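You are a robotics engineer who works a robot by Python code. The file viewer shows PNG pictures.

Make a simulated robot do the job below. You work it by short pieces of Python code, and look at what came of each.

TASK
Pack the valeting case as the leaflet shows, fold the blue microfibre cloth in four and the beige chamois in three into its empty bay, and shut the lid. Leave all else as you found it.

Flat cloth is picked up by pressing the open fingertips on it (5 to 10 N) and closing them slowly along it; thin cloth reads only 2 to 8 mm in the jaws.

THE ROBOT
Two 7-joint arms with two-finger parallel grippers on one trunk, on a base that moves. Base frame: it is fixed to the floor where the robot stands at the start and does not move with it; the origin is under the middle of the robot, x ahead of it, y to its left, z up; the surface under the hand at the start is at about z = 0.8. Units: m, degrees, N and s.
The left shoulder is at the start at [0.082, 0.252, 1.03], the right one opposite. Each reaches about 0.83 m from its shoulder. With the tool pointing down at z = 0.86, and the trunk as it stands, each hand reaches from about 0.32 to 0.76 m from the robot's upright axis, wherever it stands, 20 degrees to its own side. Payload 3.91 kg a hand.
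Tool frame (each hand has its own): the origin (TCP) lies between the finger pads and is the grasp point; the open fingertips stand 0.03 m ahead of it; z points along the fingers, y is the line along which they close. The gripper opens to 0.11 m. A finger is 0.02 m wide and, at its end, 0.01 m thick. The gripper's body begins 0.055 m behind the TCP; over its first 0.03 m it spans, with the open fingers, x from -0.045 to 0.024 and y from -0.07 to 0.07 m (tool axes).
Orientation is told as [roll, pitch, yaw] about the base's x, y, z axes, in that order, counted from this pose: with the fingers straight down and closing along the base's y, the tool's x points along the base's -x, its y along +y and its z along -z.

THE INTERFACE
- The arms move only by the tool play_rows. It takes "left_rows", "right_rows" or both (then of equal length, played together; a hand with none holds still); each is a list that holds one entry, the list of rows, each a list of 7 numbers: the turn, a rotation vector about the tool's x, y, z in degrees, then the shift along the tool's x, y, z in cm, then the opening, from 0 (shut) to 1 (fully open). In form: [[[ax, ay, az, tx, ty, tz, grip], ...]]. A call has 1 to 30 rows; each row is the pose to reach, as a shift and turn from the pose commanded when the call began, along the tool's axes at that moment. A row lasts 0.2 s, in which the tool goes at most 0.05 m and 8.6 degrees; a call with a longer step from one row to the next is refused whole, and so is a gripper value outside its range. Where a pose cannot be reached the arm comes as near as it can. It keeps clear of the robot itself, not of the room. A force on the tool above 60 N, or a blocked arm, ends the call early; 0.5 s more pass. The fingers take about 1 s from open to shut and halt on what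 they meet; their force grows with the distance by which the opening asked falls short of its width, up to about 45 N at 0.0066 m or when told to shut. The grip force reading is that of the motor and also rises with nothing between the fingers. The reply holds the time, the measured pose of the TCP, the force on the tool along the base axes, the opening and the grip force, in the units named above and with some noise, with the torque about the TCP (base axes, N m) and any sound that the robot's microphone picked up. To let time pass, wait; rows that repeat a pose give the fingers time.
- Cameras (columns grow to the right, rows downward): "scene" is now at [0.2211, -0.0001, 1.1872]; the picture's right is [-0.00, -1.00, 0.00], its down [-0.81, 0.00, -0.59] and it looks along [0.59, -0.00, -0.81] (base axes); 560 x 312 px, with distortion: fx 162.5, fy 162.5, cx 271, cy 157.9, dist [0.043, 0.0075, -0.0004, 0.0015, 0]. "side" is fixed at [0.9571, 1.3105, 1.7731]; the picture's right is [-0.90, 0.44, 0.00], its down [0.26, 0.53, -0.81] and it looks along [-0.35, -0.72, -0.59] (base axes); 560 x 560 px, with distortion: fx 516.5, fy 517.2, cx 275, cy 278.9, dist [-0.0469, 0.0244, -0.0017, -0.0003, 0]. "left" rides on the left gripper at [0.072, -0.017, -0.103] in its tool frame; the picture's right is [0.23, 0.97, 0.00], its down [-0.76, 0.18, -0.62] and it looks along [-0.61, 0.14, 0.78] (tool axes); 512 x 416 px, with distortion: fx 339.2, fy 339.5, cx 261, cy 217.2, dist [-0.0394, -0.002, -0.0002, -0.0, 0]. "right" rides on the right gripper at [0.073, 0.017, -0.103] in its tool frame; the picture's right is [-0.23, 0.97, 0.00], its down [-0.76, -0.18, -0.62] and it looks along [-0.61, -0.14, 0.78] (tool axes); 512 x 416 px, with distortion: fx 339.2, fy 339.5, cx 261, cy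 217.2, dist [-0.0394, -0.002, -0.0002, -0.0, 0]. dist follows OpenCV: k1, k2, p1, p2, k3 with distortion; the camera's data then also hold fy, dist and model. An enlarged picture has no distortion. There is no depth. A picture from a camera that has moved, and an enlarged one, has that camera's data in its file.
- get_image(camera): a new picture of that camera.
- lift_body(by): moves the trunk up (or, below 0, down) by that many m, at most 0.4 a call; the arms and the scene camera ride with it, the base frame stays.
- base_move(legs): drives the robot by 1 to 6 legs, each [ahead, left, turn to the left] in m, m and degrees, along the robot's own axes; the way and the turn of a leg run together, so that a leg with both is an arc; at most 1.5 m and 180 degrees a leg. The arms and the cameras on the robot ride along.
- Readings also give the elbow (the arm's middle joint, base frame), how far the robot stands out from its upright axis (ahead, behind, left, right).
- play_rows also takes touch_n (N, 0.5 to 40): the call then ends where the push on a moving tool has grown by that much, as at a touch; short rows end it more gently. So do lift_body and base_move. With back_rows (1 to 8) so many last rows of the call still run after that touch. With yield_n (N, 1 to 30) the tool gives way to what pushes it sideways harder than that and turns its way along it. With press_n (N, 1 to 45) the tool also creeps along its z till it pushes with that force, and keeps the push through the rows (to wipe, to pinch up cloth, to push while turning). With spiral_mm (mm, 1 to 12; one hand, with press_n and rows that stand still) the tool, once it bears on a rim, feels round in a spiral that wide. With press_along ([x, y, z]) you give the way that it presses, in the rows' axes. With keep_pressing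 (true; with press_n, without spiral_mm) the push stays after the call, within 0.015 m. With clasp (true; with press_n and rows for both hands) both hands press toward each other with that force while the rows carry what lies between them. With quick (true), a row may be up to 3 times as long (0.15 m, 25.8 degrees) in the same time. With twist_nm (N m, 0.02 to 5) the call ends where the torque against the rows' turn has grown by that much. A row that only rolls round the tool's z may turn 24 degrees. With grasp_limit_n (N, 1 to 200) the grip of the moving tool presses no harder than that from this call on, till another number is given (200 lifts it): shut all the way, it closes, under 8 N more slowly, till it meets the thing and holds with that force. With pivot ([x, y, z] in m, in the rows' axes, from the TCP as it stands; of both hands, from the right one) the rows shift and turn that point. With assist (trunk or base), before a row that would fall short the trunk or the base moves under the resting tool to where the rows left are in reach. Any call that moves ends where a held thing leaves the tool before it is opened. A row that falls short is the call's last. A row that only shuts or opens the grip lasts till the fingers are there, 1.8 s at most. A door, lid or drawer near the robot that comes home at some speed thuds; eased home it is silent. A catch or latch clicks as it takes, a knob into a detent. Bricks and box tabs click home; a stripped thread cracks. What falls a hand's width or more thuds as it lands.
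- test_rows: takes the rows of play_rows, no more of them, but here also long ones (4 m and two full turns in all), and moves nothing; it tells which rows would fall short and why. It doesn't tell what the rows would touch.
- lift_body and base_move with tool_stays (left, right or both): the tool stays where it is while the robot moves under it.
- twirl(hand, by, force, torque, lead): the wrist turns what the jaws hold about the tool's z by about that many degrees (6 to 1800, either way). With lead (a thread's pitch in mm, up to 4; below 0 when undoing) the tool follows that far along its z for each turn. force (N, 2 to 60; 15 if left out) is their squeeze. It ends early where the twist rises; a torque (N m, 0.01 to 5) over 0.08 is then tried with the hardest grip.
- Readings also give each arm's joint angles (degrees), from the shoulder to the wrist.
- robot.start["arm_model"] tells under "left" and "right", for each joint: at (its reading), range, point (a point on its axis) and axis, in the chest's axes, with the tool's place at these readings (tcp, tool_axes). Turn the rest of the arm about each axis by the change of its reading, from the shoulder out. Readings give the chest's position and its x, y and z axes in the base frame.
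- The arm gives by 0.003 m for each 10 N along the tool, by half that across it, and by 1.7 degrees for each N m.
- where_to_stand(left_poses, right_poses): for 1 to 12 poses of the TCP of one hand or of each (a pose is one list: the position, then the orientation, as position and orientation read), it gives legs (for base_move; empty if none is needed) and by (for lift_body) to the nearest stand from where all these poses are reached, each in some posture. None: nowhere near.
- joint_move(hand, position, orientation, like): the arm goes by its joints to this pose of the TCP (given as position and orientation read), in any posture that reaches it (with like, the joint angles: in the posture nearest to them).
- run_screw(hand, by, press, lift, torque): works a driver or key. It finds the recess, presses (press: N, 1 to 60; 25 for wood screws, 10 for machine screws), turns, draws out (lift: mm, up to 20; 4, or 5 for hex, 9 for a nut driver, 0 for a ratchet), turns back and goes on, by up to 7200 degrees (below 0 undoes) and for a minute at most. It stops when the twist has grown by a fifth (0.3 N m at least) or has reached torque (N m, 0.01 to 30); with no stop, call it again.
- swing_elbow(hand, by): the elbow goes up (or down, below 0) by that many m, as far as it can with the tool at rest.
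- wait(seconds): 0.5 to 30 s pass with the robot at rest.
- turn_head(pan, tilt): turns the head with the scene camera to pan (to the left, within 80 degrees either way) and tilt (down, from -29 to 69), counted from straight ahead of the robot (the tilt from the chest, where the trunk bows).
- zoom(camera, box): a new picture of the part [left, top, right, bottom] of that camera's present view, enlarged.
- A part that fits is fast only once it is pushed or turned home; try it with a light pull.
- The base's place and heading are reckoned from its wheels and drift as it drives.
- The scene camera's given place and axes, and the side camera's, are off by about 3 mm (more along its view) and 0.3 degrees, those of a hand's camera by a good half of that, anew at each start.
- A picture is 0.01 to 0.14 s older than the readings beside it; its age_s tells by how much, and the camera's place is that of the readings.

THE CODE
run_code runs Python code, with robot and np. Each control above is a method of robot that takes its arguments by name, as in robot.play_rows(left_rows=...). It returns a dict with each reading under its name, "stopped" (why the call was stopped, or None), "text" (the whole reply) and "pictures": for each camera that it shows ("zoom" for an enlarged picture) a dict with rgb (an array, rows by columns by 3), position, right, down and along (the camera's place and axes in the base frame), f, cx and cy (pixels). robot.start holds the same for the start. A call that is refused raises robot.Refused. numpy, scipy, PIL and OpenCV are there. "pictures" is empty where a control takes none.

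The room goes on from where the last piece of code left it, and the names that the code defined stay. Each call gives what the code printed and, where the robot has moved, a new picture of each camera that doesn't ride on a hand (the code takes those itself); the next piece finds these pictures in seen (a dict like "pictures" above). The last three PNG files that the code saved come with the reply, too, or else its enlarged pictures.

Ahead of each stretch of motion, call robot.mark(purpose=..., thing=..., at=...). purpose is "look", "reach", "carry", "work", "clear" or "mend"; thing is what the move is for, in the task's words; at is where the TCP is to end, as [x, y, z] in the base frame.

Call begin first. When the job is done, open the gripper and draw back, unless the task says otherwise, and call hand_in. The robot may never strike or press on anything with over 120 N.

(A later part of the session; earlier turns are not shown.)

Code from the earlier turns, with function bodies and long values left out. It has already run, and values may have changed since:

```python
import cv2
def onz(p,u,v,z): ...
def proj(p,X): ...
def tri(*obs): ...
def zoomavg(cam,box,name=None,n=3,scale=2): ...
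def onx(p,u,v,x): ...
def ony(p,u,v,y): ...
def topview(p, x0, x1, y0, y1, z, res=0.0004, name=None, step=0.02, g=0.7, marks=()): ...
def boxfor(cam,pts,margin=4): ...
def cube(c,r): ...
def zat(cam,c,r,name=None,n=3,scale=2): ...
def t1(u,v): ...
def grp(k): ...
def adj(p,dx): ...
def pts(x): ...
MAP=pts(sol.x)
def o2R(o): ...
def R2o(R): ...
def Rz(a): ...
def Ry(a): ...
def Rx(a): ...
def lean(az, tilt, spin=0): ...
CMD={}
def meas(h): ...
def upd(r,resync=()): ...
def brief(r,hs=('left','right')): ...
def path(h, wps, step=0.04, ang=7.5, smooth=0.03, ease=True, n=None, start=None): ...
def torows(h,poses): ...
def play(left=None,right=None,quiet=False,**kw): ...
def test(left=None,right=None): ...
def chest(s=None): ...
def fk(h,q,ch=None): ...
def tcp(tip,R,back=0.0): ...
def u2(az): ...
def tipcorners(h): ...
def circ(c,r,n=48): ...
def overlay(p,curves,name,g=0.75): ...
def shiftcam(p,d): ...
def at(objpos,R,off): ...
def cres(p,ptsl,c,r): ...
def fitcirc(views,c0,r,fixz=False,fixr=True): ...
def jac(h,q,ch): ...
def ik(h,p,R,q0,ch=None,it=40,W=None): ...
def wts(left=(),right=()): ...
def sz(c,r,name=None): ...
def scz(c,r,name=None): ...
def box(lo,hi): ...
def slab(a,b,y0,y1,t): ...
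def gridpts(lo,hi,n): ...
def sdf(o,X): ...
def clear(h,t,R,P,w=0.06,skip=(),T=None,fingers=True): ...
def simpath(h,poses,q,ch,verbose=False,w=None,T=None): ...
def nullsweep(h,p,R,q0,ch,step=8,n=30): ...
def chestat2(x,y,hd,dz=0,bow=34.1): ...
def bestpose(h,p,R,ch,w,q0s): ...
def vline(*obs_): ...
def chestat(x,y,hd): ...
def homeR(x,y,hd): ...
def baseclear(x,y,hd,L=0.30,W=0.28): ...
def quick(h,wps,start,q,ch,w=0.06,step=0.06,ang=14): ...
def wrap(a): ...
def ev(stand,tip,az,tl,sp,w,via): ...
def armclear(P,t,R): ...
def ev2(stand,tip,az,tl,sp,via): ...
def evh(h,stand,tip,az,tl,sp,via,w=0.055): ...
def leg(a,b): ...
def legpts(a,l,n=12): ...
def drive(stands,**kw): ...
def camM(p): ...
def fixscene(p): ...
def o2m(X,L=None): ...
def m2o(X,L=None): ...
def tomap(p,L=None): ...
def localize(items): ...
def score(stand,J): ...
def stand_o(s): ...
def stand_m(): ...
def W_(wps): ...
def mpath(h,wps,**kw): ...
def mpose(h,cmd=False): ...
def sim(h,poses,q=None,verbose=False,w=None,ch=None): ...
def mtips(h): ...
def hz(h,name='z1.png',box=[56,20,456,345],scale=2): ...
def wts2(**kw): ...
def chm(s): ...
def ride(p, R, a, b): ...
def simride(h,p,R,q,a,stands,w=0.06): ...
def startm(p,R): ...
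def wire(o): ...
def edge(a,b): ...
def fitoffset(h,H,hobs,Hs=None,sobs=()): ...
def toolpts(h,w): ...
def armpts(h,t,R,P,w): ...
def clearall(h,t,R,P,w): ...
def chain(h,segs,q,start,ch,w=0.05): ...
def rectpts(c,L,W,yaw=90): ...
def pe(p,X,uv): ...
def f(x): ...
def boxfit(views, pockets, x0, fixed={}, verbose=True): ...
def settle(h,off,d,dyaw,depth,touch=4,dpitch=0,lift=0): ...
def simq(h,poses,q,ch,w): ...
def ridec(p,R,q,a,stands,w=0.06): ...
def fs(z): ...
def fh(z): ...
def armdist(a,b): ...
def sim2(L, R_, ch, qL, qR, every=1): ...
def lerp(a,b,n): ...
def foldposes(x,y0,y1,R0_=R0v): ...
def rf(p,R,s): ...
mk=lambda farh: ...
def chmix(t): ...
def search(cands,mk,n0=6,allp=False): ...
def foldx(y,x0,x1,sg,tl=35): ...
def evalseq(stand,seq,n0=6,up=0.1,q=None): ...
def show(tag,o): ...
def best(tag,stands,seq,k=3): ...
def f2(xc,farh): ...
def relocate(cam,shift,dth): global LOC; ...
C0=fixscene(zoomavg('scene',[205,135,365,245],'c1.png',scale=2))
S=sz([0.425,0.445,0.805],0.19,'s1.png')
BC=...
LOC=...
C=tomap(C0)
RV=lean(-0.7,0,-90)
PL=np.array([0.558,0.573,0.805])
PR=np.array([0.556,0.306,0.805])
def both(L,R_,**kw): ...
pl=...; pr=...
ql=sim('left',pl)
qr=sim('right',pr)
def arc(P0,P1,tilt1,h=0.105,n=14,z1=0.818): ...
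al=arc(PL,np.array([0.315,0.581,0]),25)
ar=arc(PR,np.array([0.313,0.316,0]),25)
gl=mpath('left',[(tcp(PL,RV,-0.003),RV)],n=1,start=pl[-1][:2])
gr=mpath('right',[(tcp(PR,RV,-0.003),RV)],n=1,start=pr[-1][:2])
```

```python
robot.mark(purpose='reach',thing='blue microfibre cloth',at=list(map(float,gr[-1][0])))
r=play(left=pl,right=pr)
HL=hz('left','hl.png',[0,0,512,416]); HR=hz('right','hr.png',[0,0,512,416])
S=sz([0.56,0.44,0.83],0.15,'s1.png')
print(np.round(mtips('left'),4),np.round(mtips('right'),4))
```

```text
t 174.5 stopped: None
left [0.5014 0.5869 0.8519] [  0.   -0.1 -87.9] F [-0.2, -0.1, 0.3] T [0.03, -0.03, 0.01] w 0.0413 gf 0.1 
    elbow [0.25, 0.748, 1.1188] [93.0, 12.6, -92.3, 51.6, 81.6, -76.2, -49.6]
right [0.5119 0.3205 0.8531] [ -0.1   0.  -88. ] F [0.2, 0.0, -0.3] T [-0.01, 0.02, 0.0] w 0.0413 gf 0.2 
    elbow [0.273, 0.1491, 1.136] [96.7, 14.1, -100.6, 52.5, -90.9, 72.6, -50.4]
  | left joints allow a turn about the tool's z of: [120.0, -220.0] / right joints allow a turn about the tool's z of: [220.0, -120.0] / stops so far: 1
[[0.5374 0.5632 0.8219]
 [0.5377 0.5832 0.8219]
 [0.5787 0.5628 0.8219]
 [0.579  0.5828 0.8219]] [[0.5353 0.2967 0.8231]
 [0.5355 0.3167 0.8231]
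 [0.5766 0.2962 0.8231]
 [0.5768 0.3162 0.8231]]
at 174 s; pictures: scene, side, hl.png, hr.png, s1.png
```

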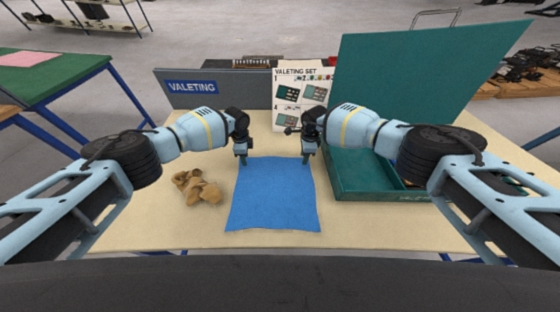

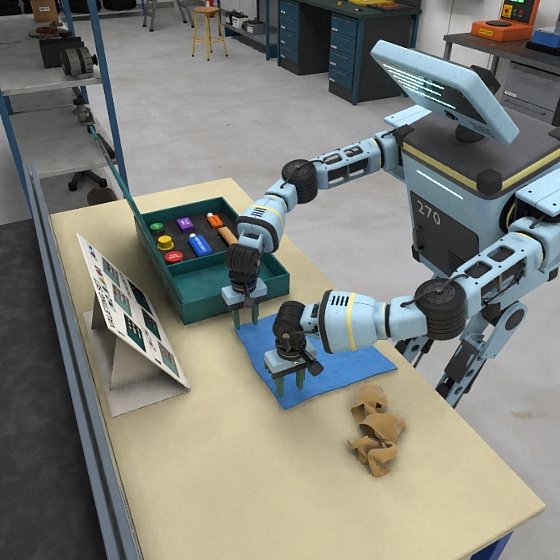

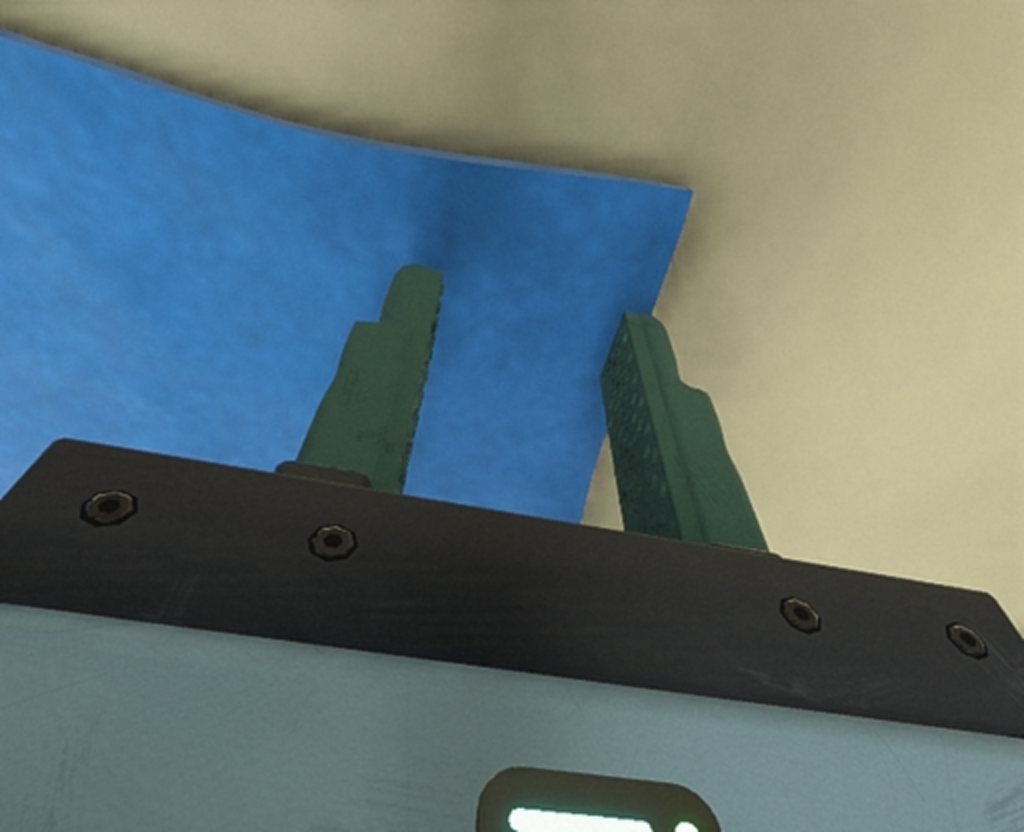

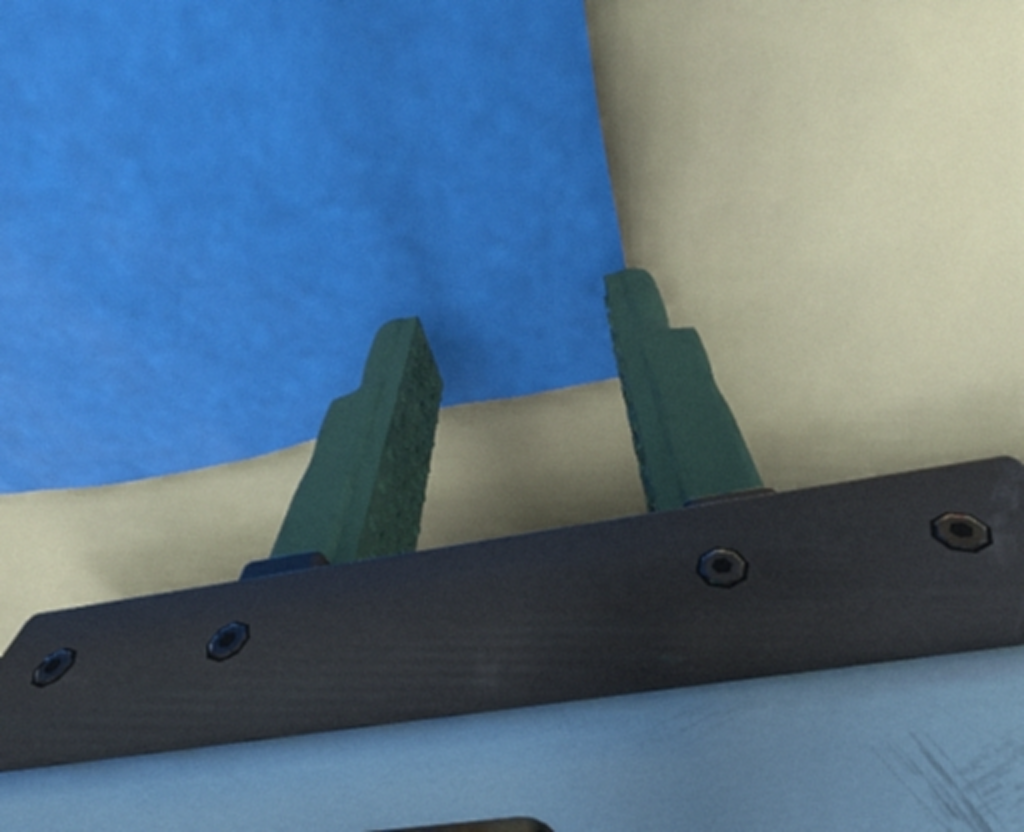

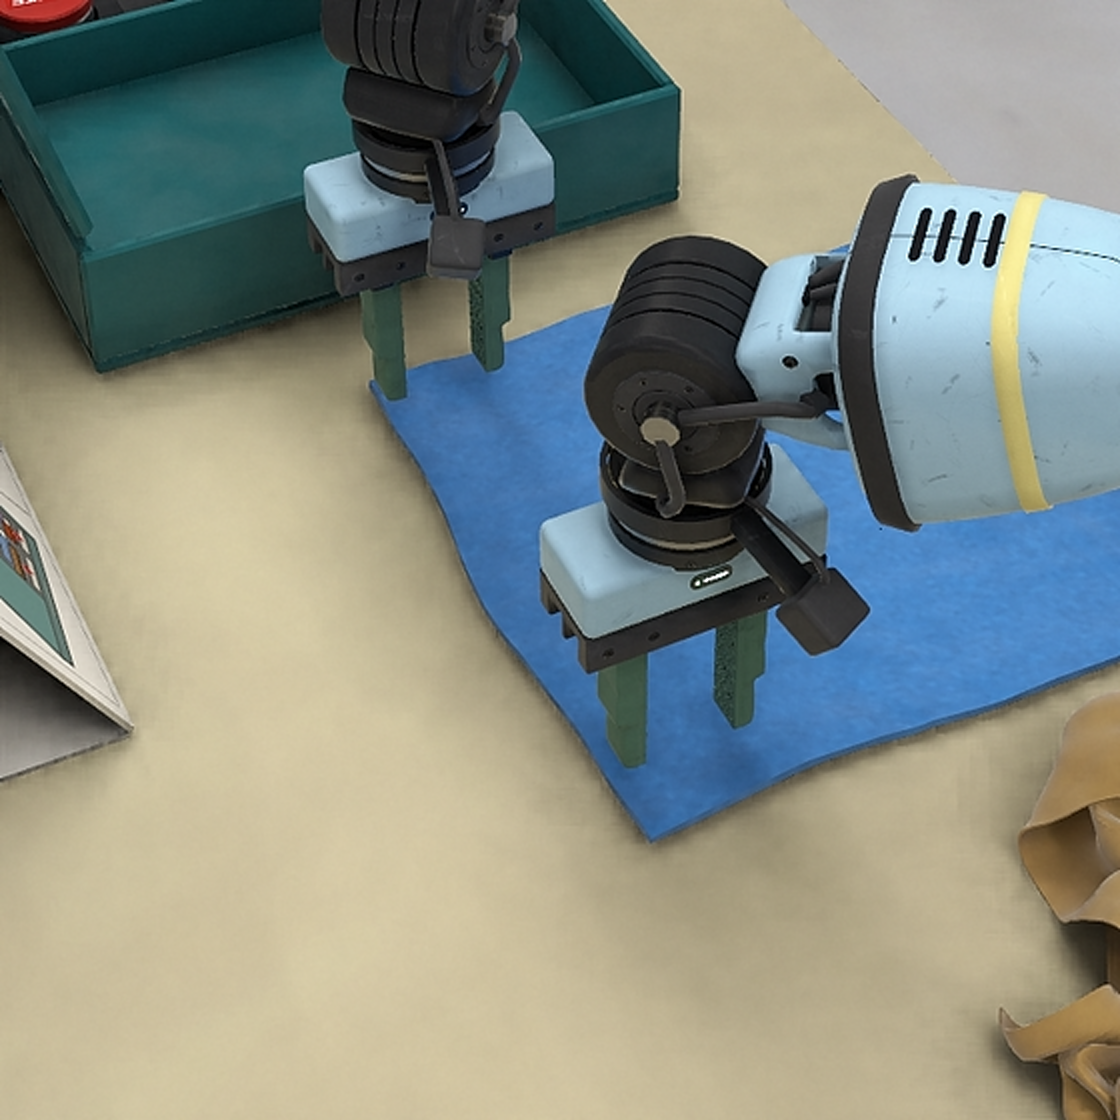

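```python
for z in(0.805,0.80):
    print('L',[np.round(onz(HL,*uv,z),4).tolist() for uv in[(692,191),(655,312),(581,522)]])
    print('R',[np.round(onz(HR,*uv,z),4).tolist() for uv in[(584,0),(623,266),(615,378),(443,407)]])
print(proj(S,mtips('left')),proj(S,mtips('right')))
```

```text
L [[0.591, 0.605, 0.805], [0.5932, 0.5742, 0.805], [0.5956, 0.4956, 0.805]]
R [[0.5835, 0.3658, 0.805], [0.5827, 0.3099, 0.805], [0.5757, 0.2777, 0.805], [0.5262, 0.2797, 0.805]]
L [[0.5926, 0.6037, 0.8], [0.5949, 0.5719, 0.8], [0.5973, 0.4906, 0.8]]
R [[0.5837, 0.3653, 0.8], [0.583, 0.3075, 0.8], [0.5757, 0.2743, 0.8], [0.5246, 0.2764, 0.8]]
[[718.512  707.2132]
 [739.6361 738.7547]
 [634.011  738.1112]
 [654.373  770.3896]] [[476.4753 346.8982]
 [492.2045 370.4601]
 [400.9556 370.0422]
 [416.0624 394.0788]]
at 174 s; pictures: none, as the robot has not moved
```

```python
PL=np.array([0.559,0.575,0.805]); PR=np.array([0.5505,0.305,0.805])
robot.mark(purpose='reach',thing='blue microfibre cloth',at=list(map(float,m2o(tcp(PR,RV)))))
pl,pr=both([(tcp(PL,RV,0.003),RV,0.37)],[(tcp(PR,RV,0.002),RV,0.37)],step=0.008,ease=False,smooth=0)
r=play(left=pl,right=pr,quiet=True)
def pinch(hs,g0,press=7,nstill=4,nclose=8,**kw):
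    gs=[g0]*nstill+list(np.linspace(g0,0,nclose+1)[1:])+[0,0]
    return play(**{h:[(CMD[h][0],CMD[h][1],g) for g in gs] for h in hs},press_n=press,**kw)
r=pinch(('left','right'),0.37,grasp_limit_n=30)
HL=hz('left','hl.png',[0,0,512,416]); HR=hz('right','hr.png',[0,0,512,416])
S=sz([0.56,0.44,0.83],0.15,'s1.png')
print(mpose('left')[0],mpose('right')[0])
```

```text
!! right off target by [ 0.0004  0.0009 -0.0071]
t 178.7 stopped: None
left [0.5024 0.5888 0.8324] [  0.3   0.  -87.8] F [-0.5, -0.8, 7.2] T [-0.02, 0.03, 0.0] w 0.0043 gf 28.5 
    elbow [0.2481, 0.7398, 1.1079] [91.0, 11.2, -92.1, 48.0, 80.6, -74.5, -51.4]
right [0.5068 0.3197 0.8299] [ -0.1   0.3 -87.7] F [-0.6, 0.3, 7.6] T [0.03, 0.01, -0.02] w 0.0042 gf 27.9 
    elbow [0.27, 0.1509, 1.123] [94.4, 13.7, -100.9, 51.2, -91.7, 70.4, -51.3]
  | left joints allow a turn about the tool's z of: [120.0, -220.0] / right joints allow a turn about the tool's z of: [220.0, -120.0] / stops so far: 1
[0.5593 0.5749 0.8324] [0.551  0.3059 0.8299]
at 179 s; pictures: scene, side, hl.png, hr.png, s1.png
```

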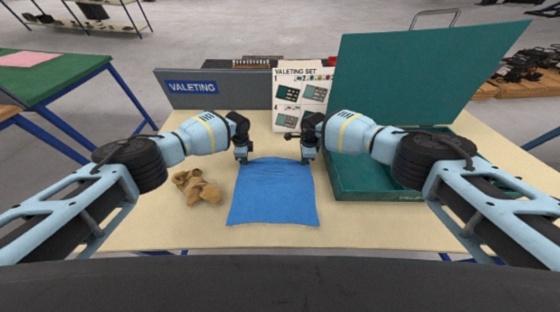

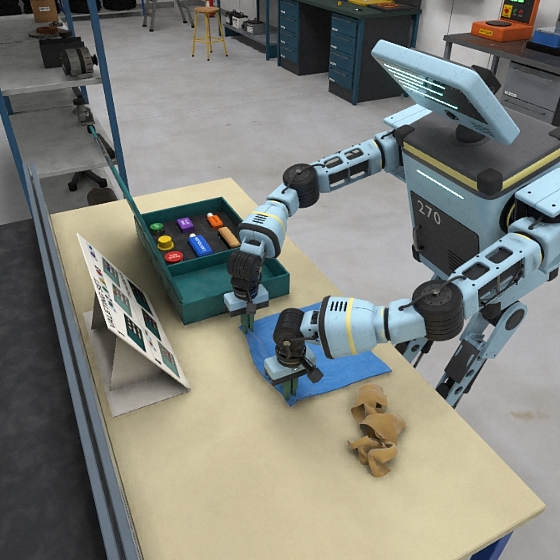

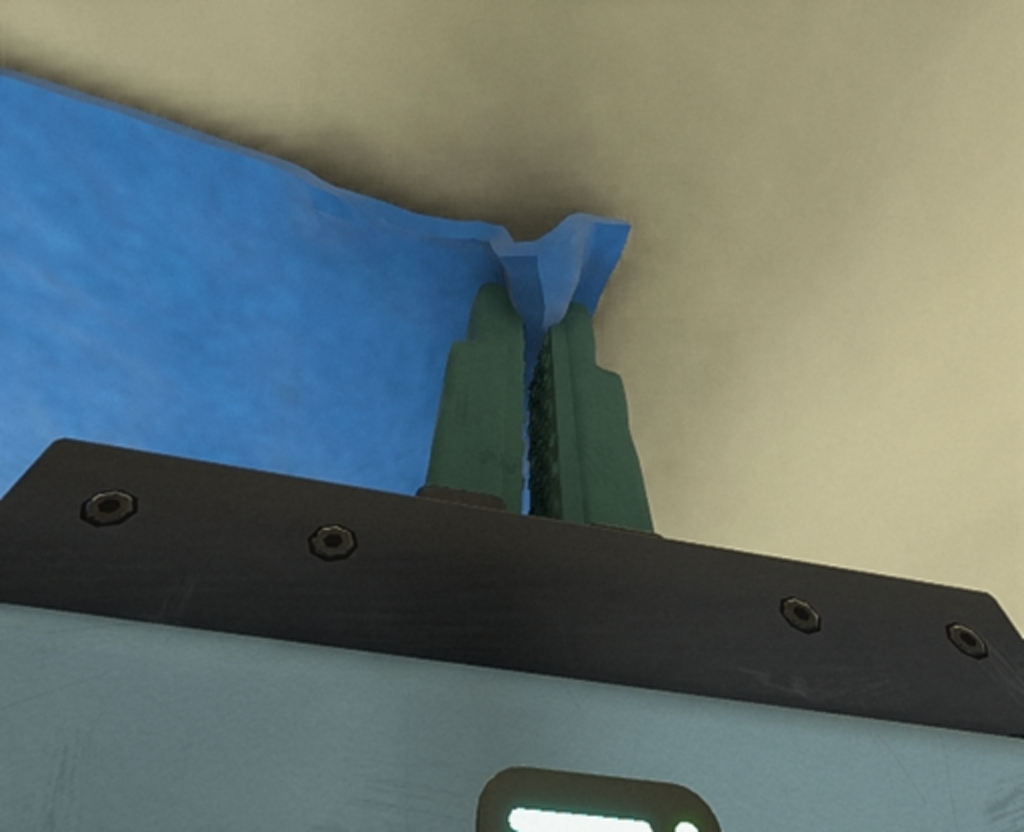

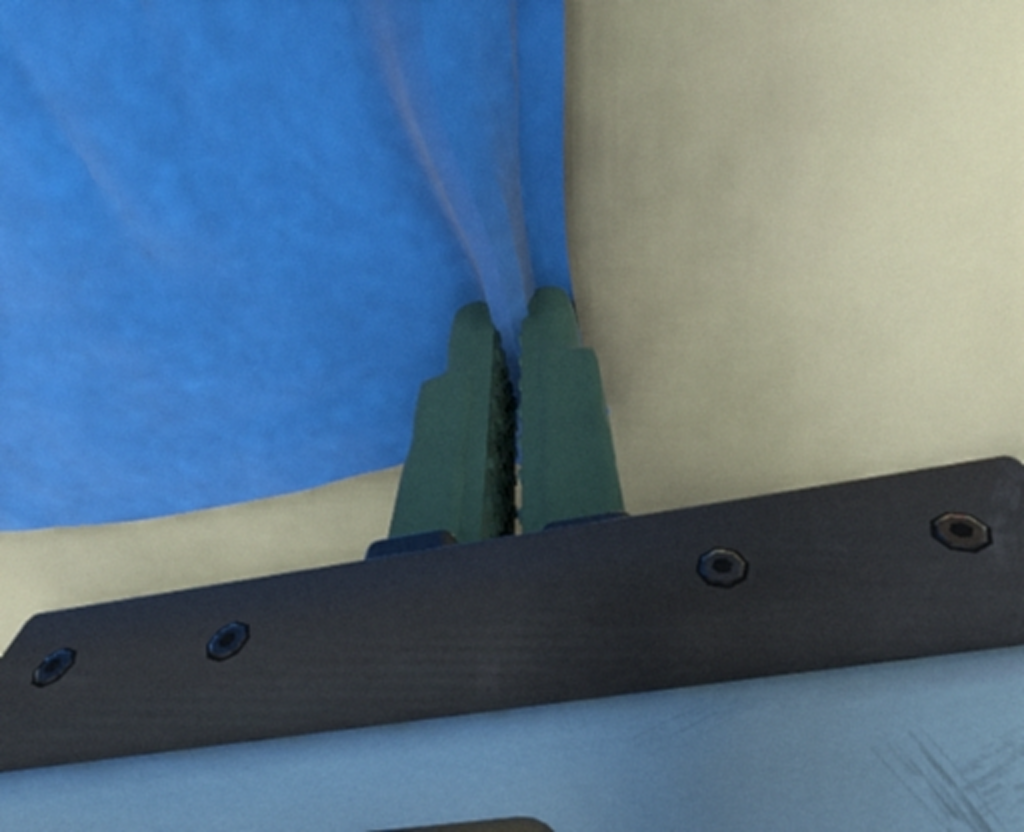

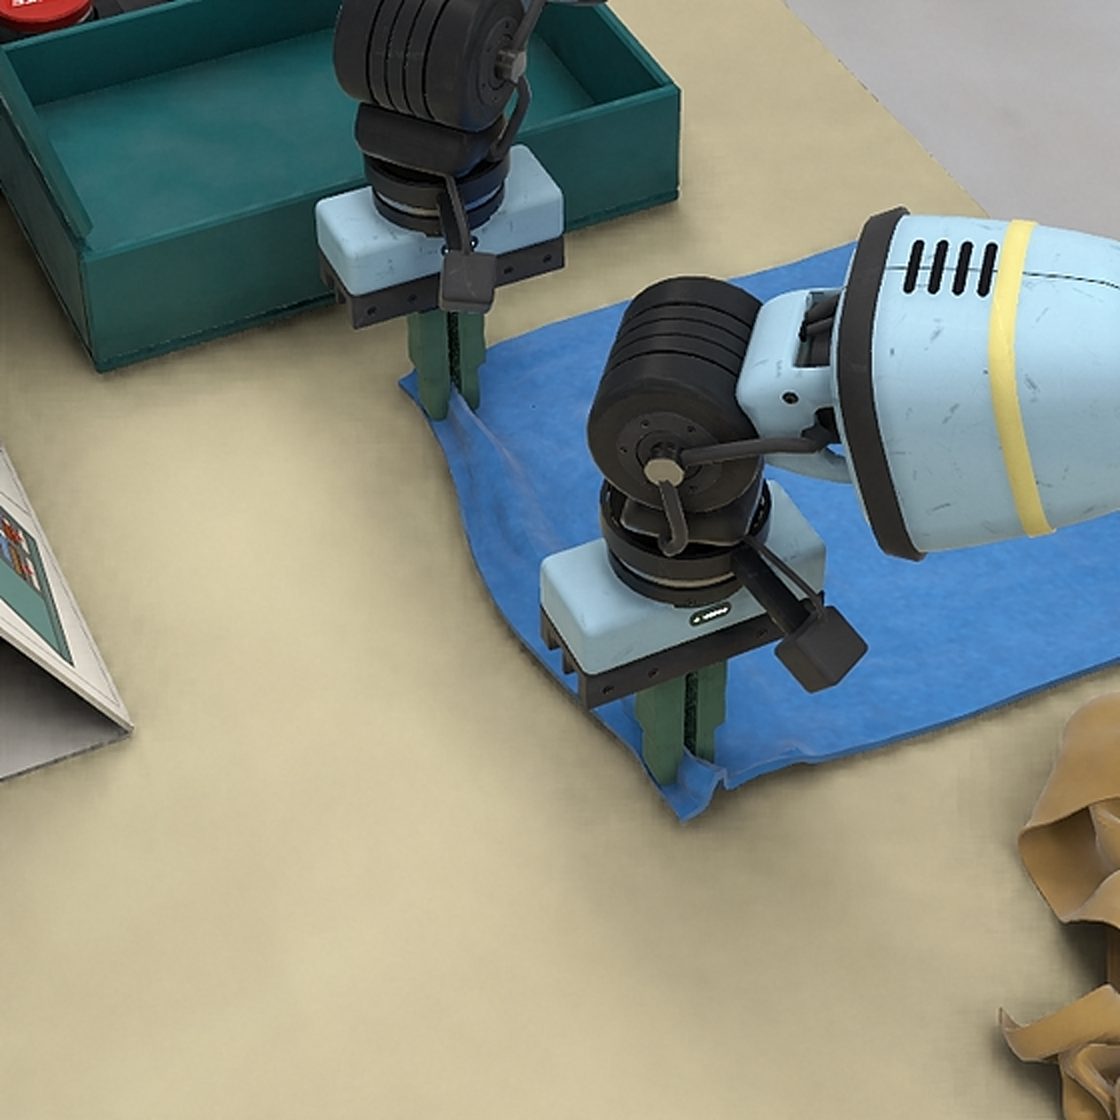

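```python
def sc(box,name='c1.png'): return tomap(fixscene(zoomavg('scene',box,name,scale=2)))
def bluemask(p):
    a=p['rgb']; return (a[...,2]>a[...,0]+45)&(a[...,2]>a[...,1]+18)&(a[...,2]>a[...,0]*1.55)
def outline(p,mask,z):
    cs,_=cv2.findContours(mask.astype(np.uint8),cv2.RETR_EXTERNAL,cv2.CHAIN_APPROX_NONE); c=max(cs,key=cv2.contourArea)[:,0]
    return np.array([onz(p,u,v,z) for u,v in c[::2]])
C=sc([205,135,365,245]); O=outline(C,bluemask(C),0.804)
for y in(0.29,0.30,0.32,0.38,0.45,0.52,0.58,0.60):
    m=(abs(O[:,1]-y)<0.004)&(O[:,0]<0.32); print(y,np.round(O[m,0].min(),4) if m.any() else None)
m=O[:,0]<0.30; print(O[m,1].min(),O[m,1].max())
```

```text
0.29 0.2829
0.3 0.283
0.32 0.2837
0.38 0.2913
0.45 0.2924
0.52 0.296
0.58 0.2882
0.6 0.2866
0.288896948268352 0.611768959094879
at 179 s; pictures: c1.png
```

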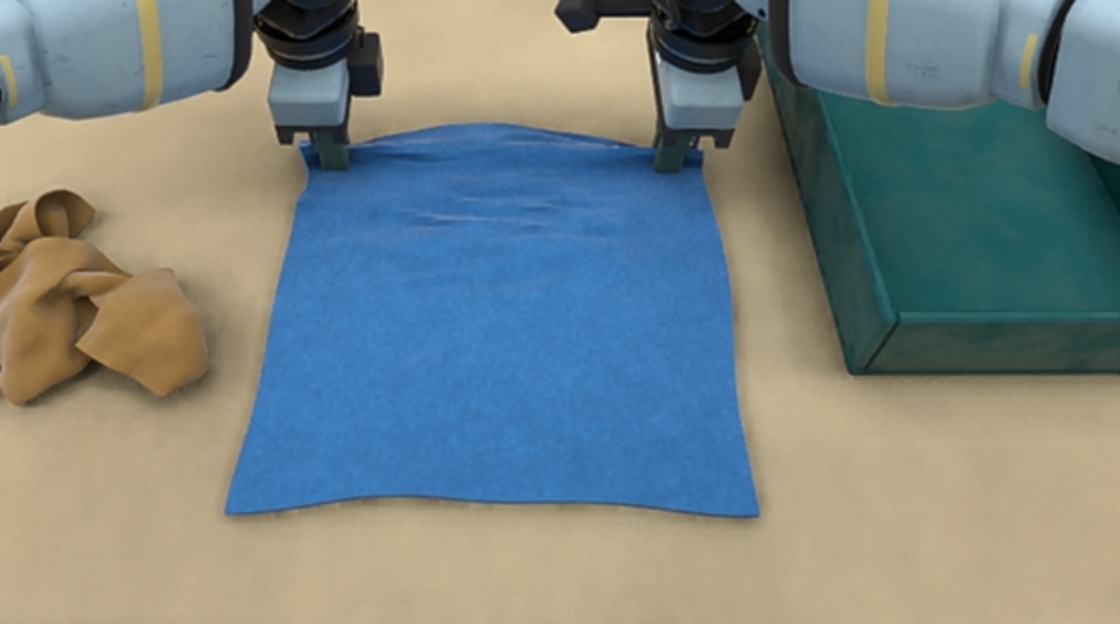

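```python
def arc2(P0,P1,tilt1,h=0.105,n=14,z1=0.82,az=-0.7):
    out=[]
    for t in np.linspace(0,1,n+1)[1:]:
        R=lean(az,tilt1*t**1.2,-90); s=t
        tip=P0+(P1-P0)*s; tip[2]=P0[2]+(z1-P0[2])*s+h*(1-abs(2*s-1)**1.4); out.append((m2o(tcp(tip,R)),Rz(-LOC[2])@R,0.0))
    return out
def tipof(h,cmd=False):
    p,R=mpose(h,cmd); return p+0.03*R[:,2]
AL=arc2(tipof('left'),np.array([0.342,0.585,0]),35,h=0.10,z1=0.822); AR=arc2(tipof('right'),np.array([0.334,0.316,0]),35,h=0.10,z1=0.820)
sim('left',AL); sim('right',AR); rr=test(left=AL,right=AR)
if 'every row' in rr['text']:
    robot.mark(purpose='work',thing='blue microfibre cloth',at=list(map(float,AR[-1][0])))
    r=play(left=AL[:9],right=AR[:9])
    HL=hz('left','hl.png',[0,0,512,416]); C=sc([205,135,365,245]); S=sz([0.42,0.45,0.85],0.16,'s1.png')
```

```text
sim 14 rows: clear ((0.057, 'housing', 'table'), 13) joint margin (14, 4, 13) err 0.0 max dq 12 end q [  85.   37. -110.  130.   18.  -86.   16.]
sim 14 rows: clear ((0.055, 'housing', 'table'), 13) joint margin (4, 5, 13) err 0.0 max dq 12 end q [  92.   34. -119.  130. -160.   84.   23.]
14 rows: every row is in reach
t 181.0 stopped: None
left [0.3526 0.5893 0.924 ] [ 20.2  -0.3 -88.3] F [0.2, -1.6, 0.0] T [-0.05, 0.09, -0.04] w 0.0043 gf 28.0 
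    elbow [0.202, 0.881, 1.147] [96.6, 37.3, -95.8, 117.2, 55.5, -80.0, -5.9]
right [0.356  0.3205 0.9207] [ 20.5   0.  -88.1] F [0.2, 1.7, -0.2] T [0.05, 0.12, 0.03] w 0.004 gf 27.7 
    elbow [0.2391, 0.0262, 1.182] [104.9, 36.4, -106.4, 118.5, -122.7, 74.2, -0.3]
  | left joints allow a turn about the tool's z of: [190.0, -220.0] / right joints allow a turn about the tool's z of: [220.0, -190.0] / stops so far: 1
at 181 s; pictures: scene, side, hl.png, c1.png, s1.png
```

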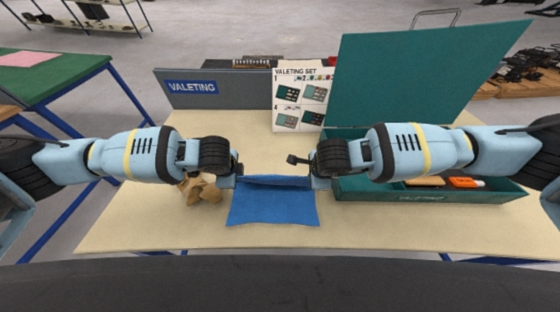

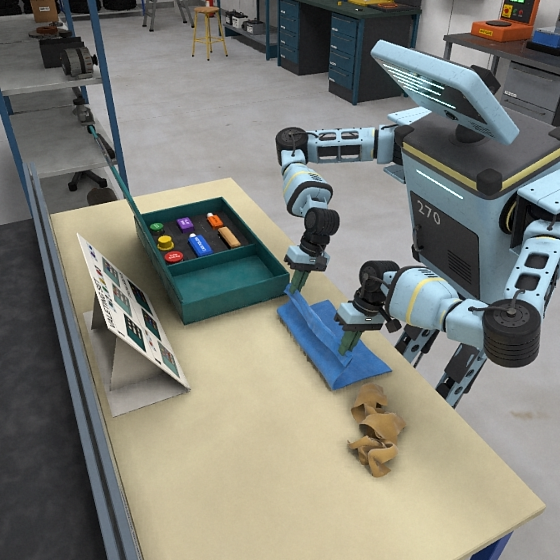

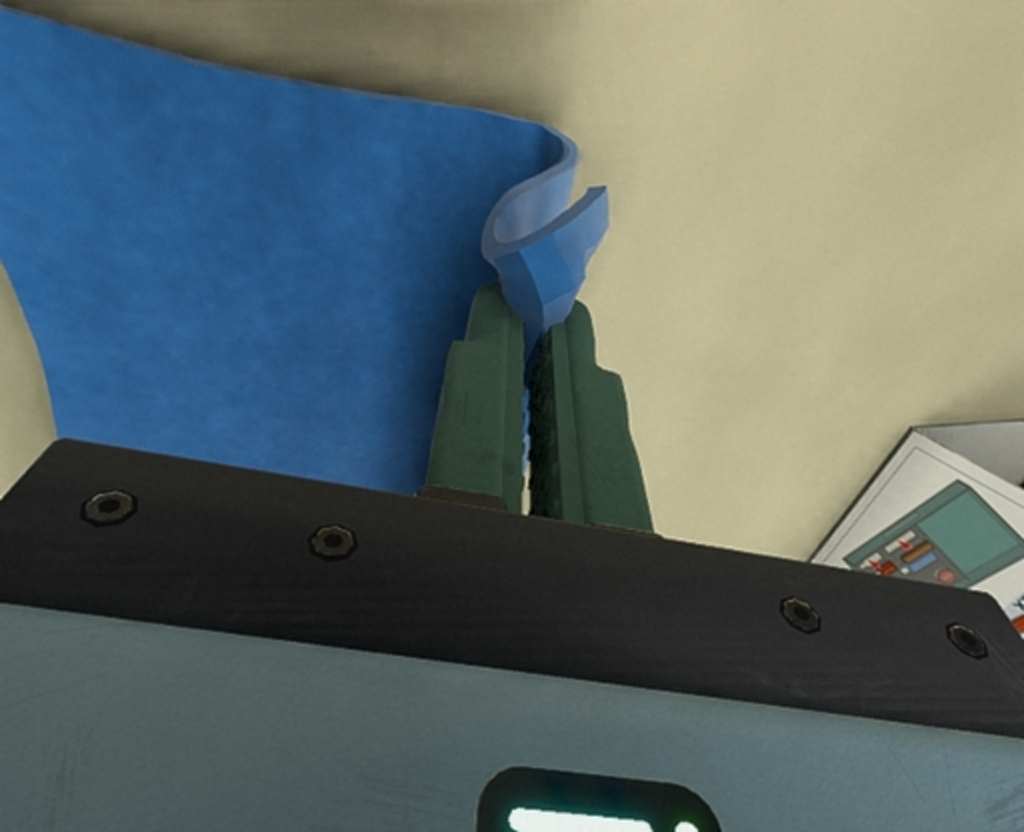

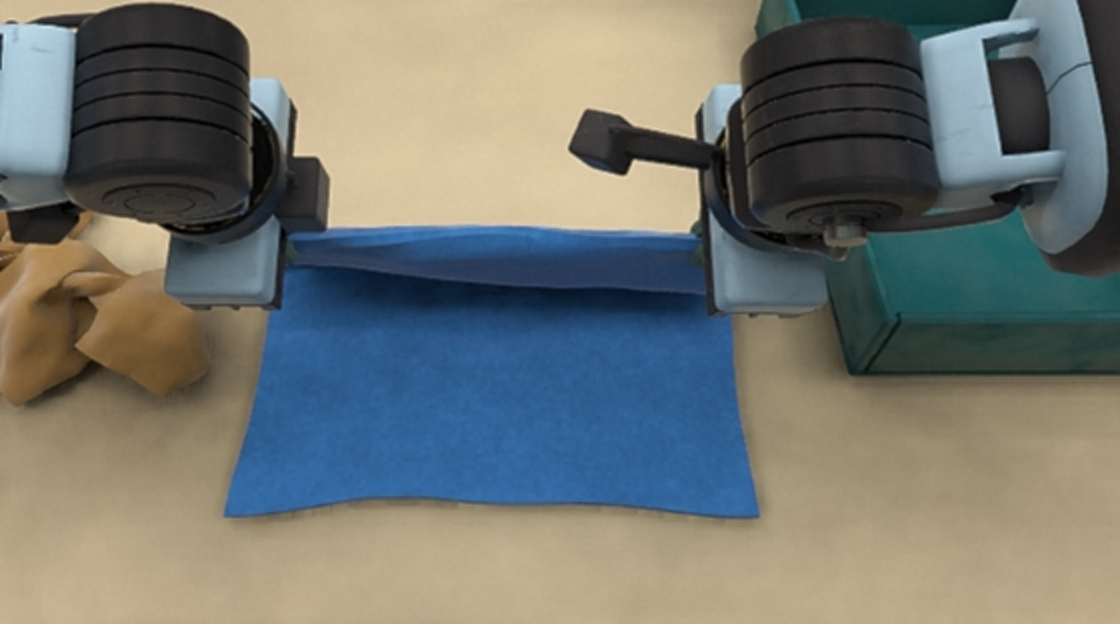

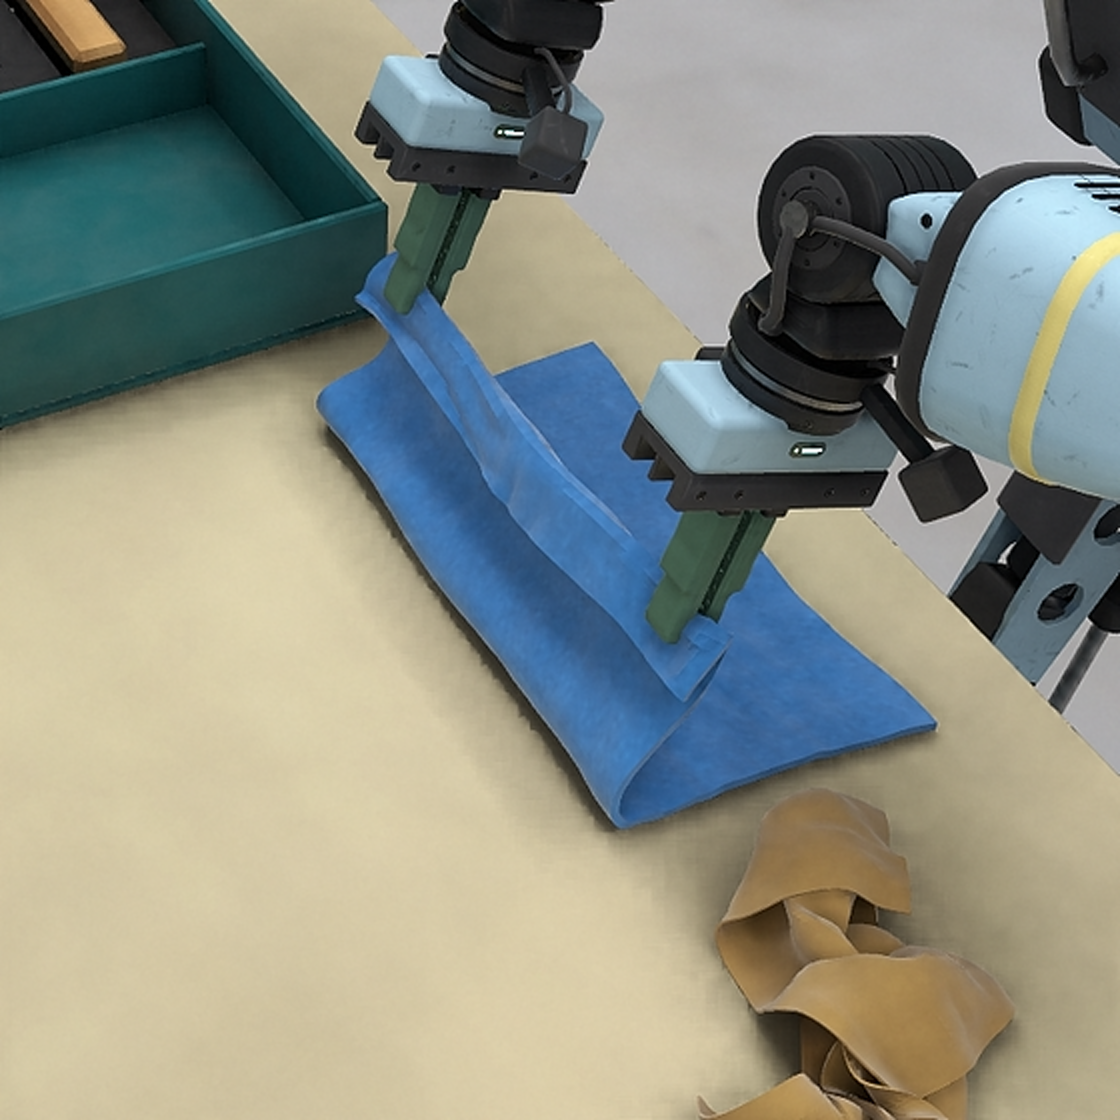

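```python
r=play(left=AL[9:],right=AR[9:])
HL=hz('left','hl.png',[0,0,512,416]); C=sc([205,135,365,245]); S=sz([0.38,0.45,0.83],0.16,'s1.png')
print(tipof('left'),tipof('right'))
```

```text
t 182.9 stopped: None
left [0.2669 0.5887 0.8453] [ 34.7  -0.2 -88.3] F [0.5, -3.0, 0.2] T [-0.02, 0.15, -0.03] w 0.0043 gf 28.5 
    elbow [0.177, 0.884, 1.08] [83.6, 37.8, -109.1, 130.3, 17.7, -85.9, 14.5]
right [0.2719 0.3201 0.8413] [ 35.1   0.1 -88.1] F [0.4, 2.4, 0.0] T [0.06, 0.09, 0.05] w 0.004 gf 28.5 
    elbow [0.2291, 0.0359, 1.107] [91.3, 34.0, -118.8, 130.2, -161.0, 84.4, 23.1]
  | left joints allow a turn about the tool's z of: [220.0, -240.0] / right joints allow a turn about the tool's z of: [160.0, -220.0] / stops so far: 1
[0.3411 0.5856 0.8206] [0.3336 0.3172 0.8168]
at 183 s; pictures: scene, side, hl.png, c1.png, s1.png
```

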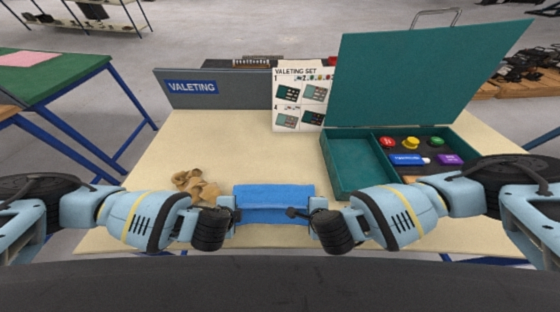

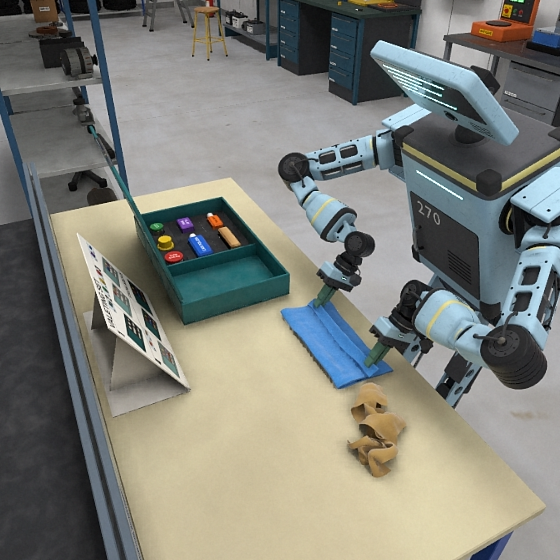

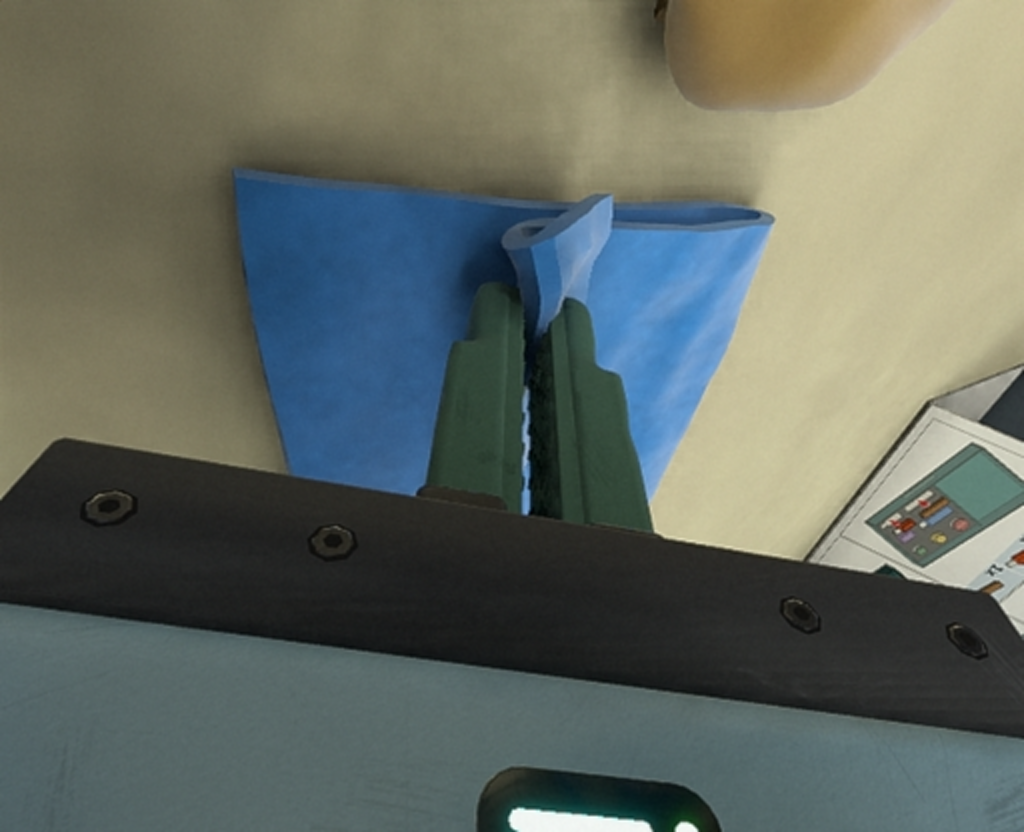

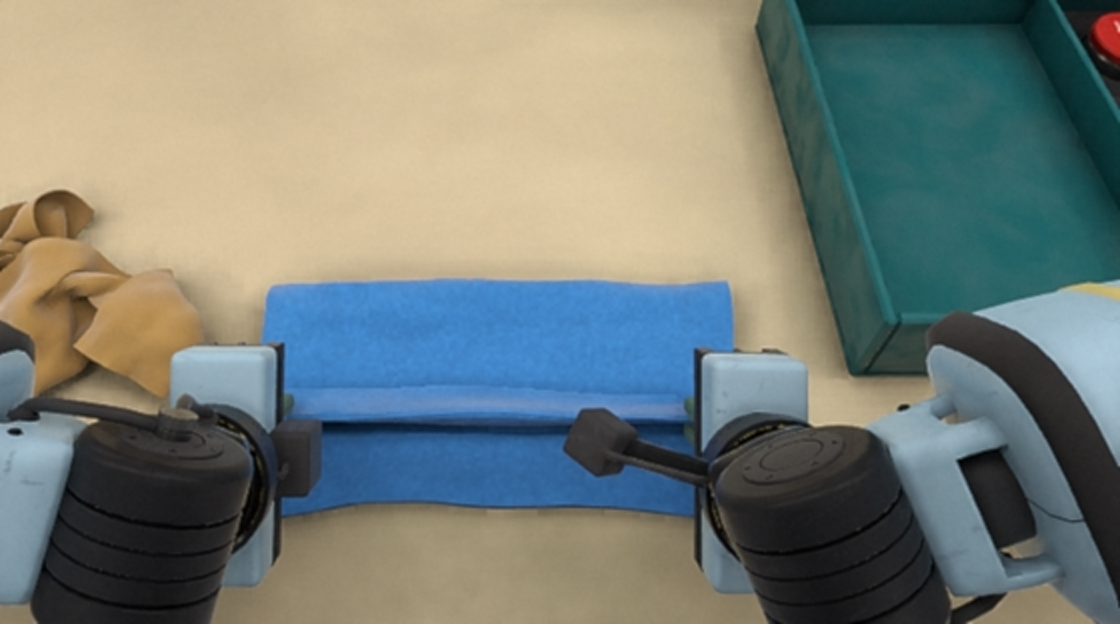

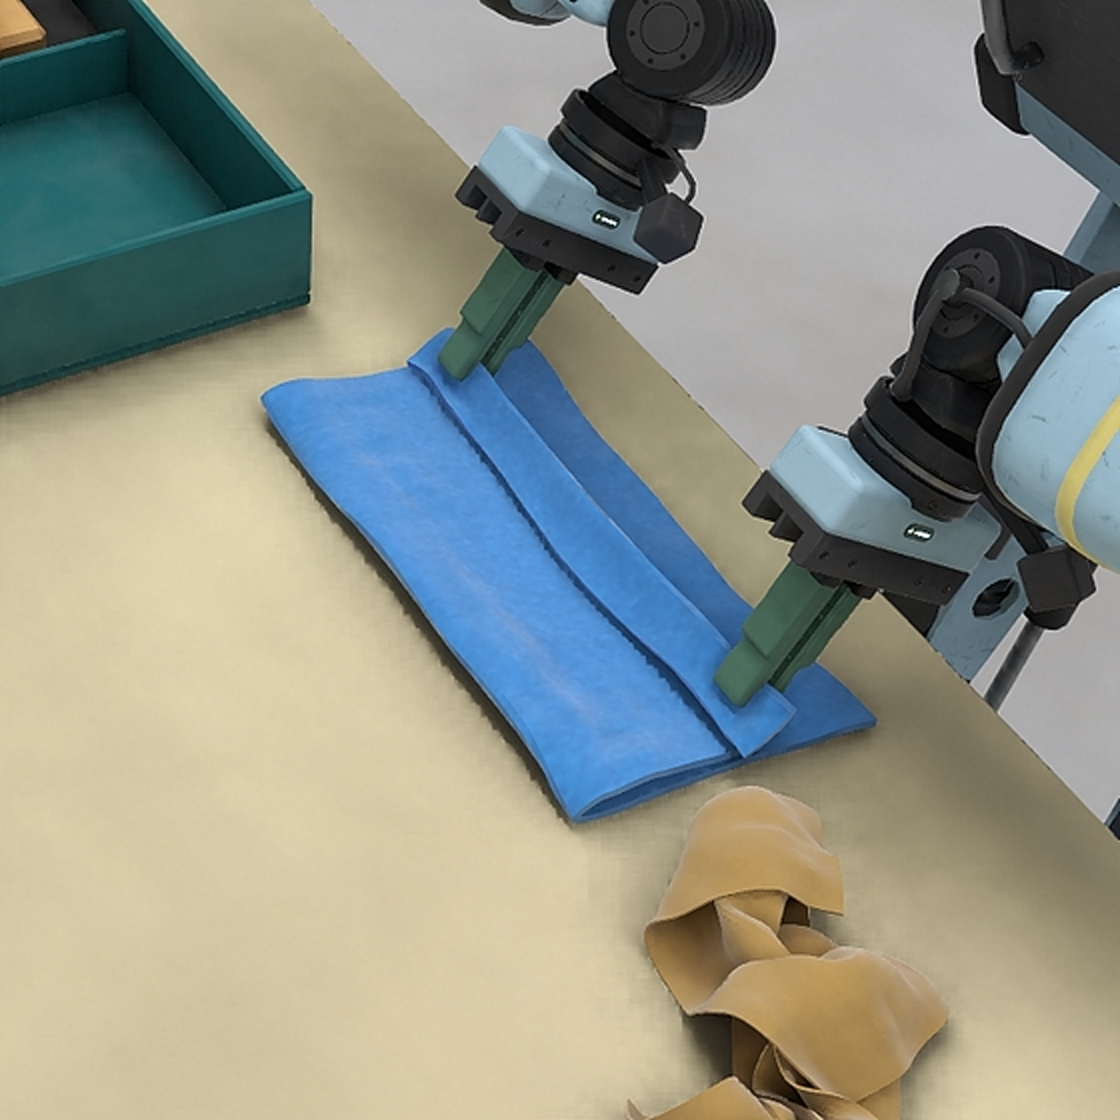

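```python
print([np.round(onz(C,*uv,0.808),4).tolist() for uv in[(272,286),(480,280),(728,282)]],[np.round(onz(C,*uv,0.804),4).tolist() for uv in[(290,517),(500,506),(690,517)]])
print([np.round(onz(S,*uv,0.807),4).tolist() for uv in[(262,398),(572,820)]],np.round(onz(S,875,722,0.804),4))
print([np.round(onz(HL,*uv,0.806),4).tolist() for uv in[(774,218),(235,175)]])
```

```text
[[0.4424, 0.6035, 0.808], [0.446, 0.4565, 0.808], [0.4429, 0.2808, 0.808]] [[0.2852, 0.5716, 0.804], [0.2907, 0.4451, 0.804], [0.2833, 0.331, 0.804]]
[[0.4386, 0.2773, 0.807], [0.4455, 0.6042, 0.807]] [0.2845 0.6128 0.804 ]
[[0.4465, 0.6, 0.806], [0.2839, 0.6141, 0.806]]
at 183 s; pictures: none, as the robot has not moved
```

```python
W={}
for h,s in(('left',-1),('right',1)):
    t=tipof(h,True); R1=lean(-0.7,33,-90); R2=lean(-0.7,18,-90)
    W[h]=[(m2o(tcp(t+d,R)),Rz(-LOC[2])@R,g) for d,R,g in(([0,s*0.002,0.001],mpose(h,True)[1],0.15),([-0.004,s*0.002,0.008],mpose(h,True)[1],0.3),([-0.010,s*0.002,0.02],R1,0.37),([-0.012,s*0.002,0.04],lean(-0.7,27,-90),0.37),([-0.01,s*0.002,0.065],lean(-0.7,21,-90),0.37),([-0.005,s*0.002,0.08],R2,0.37))]
rr=test(**W)
if 'every row' in rr['text']:
    robot.mark(purpose='clear',thing='blue microfibre cloth',at=list(map(float,W['right'][-1][0])))
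    r=play(**W)
    HL=hz('left','hl.png',[0,0,512,416]); C=sc([205,135,365,245]); S=sz([0.38,0.45,0.83],0.16,'s1.png')
```

```text
6 rows: every row is in reach
t 184.5 stopped: None
left [0.2711 0.5873 0.9284] [ 17.6   0.  -88.1] F [0.3, -0.2, -0.2] T [0.04, 0.04, 0.0] w 0.0406 gf 0.0 
    elbow [0.1931, 0.892, 1.139] [94.8, 39.6, -96.2, 131.9, 54.6, -87.3, 4.5]
right [0.2748 0.3224 0.9249] [ 18.1  -0.4 -88.2] F [0.3, -0.1, -0.4] T [0.0, 0.02, 0.01] w 0.0411 gf 0.0 
    elbow [0.237, 0.0222, 1.1751] [103.5, 37.2, -106.4, 132.5, -124.3, 81.9, 10.7]
  | left joints allow a turn about the tool's z of: [200.0, -190.0] / right joints allow a turn about the tool's z of: [190.0, -210.0] / stops so far: 1
at 184 s; pictures: scene, side, hl.png, c1.png, s1.png
```

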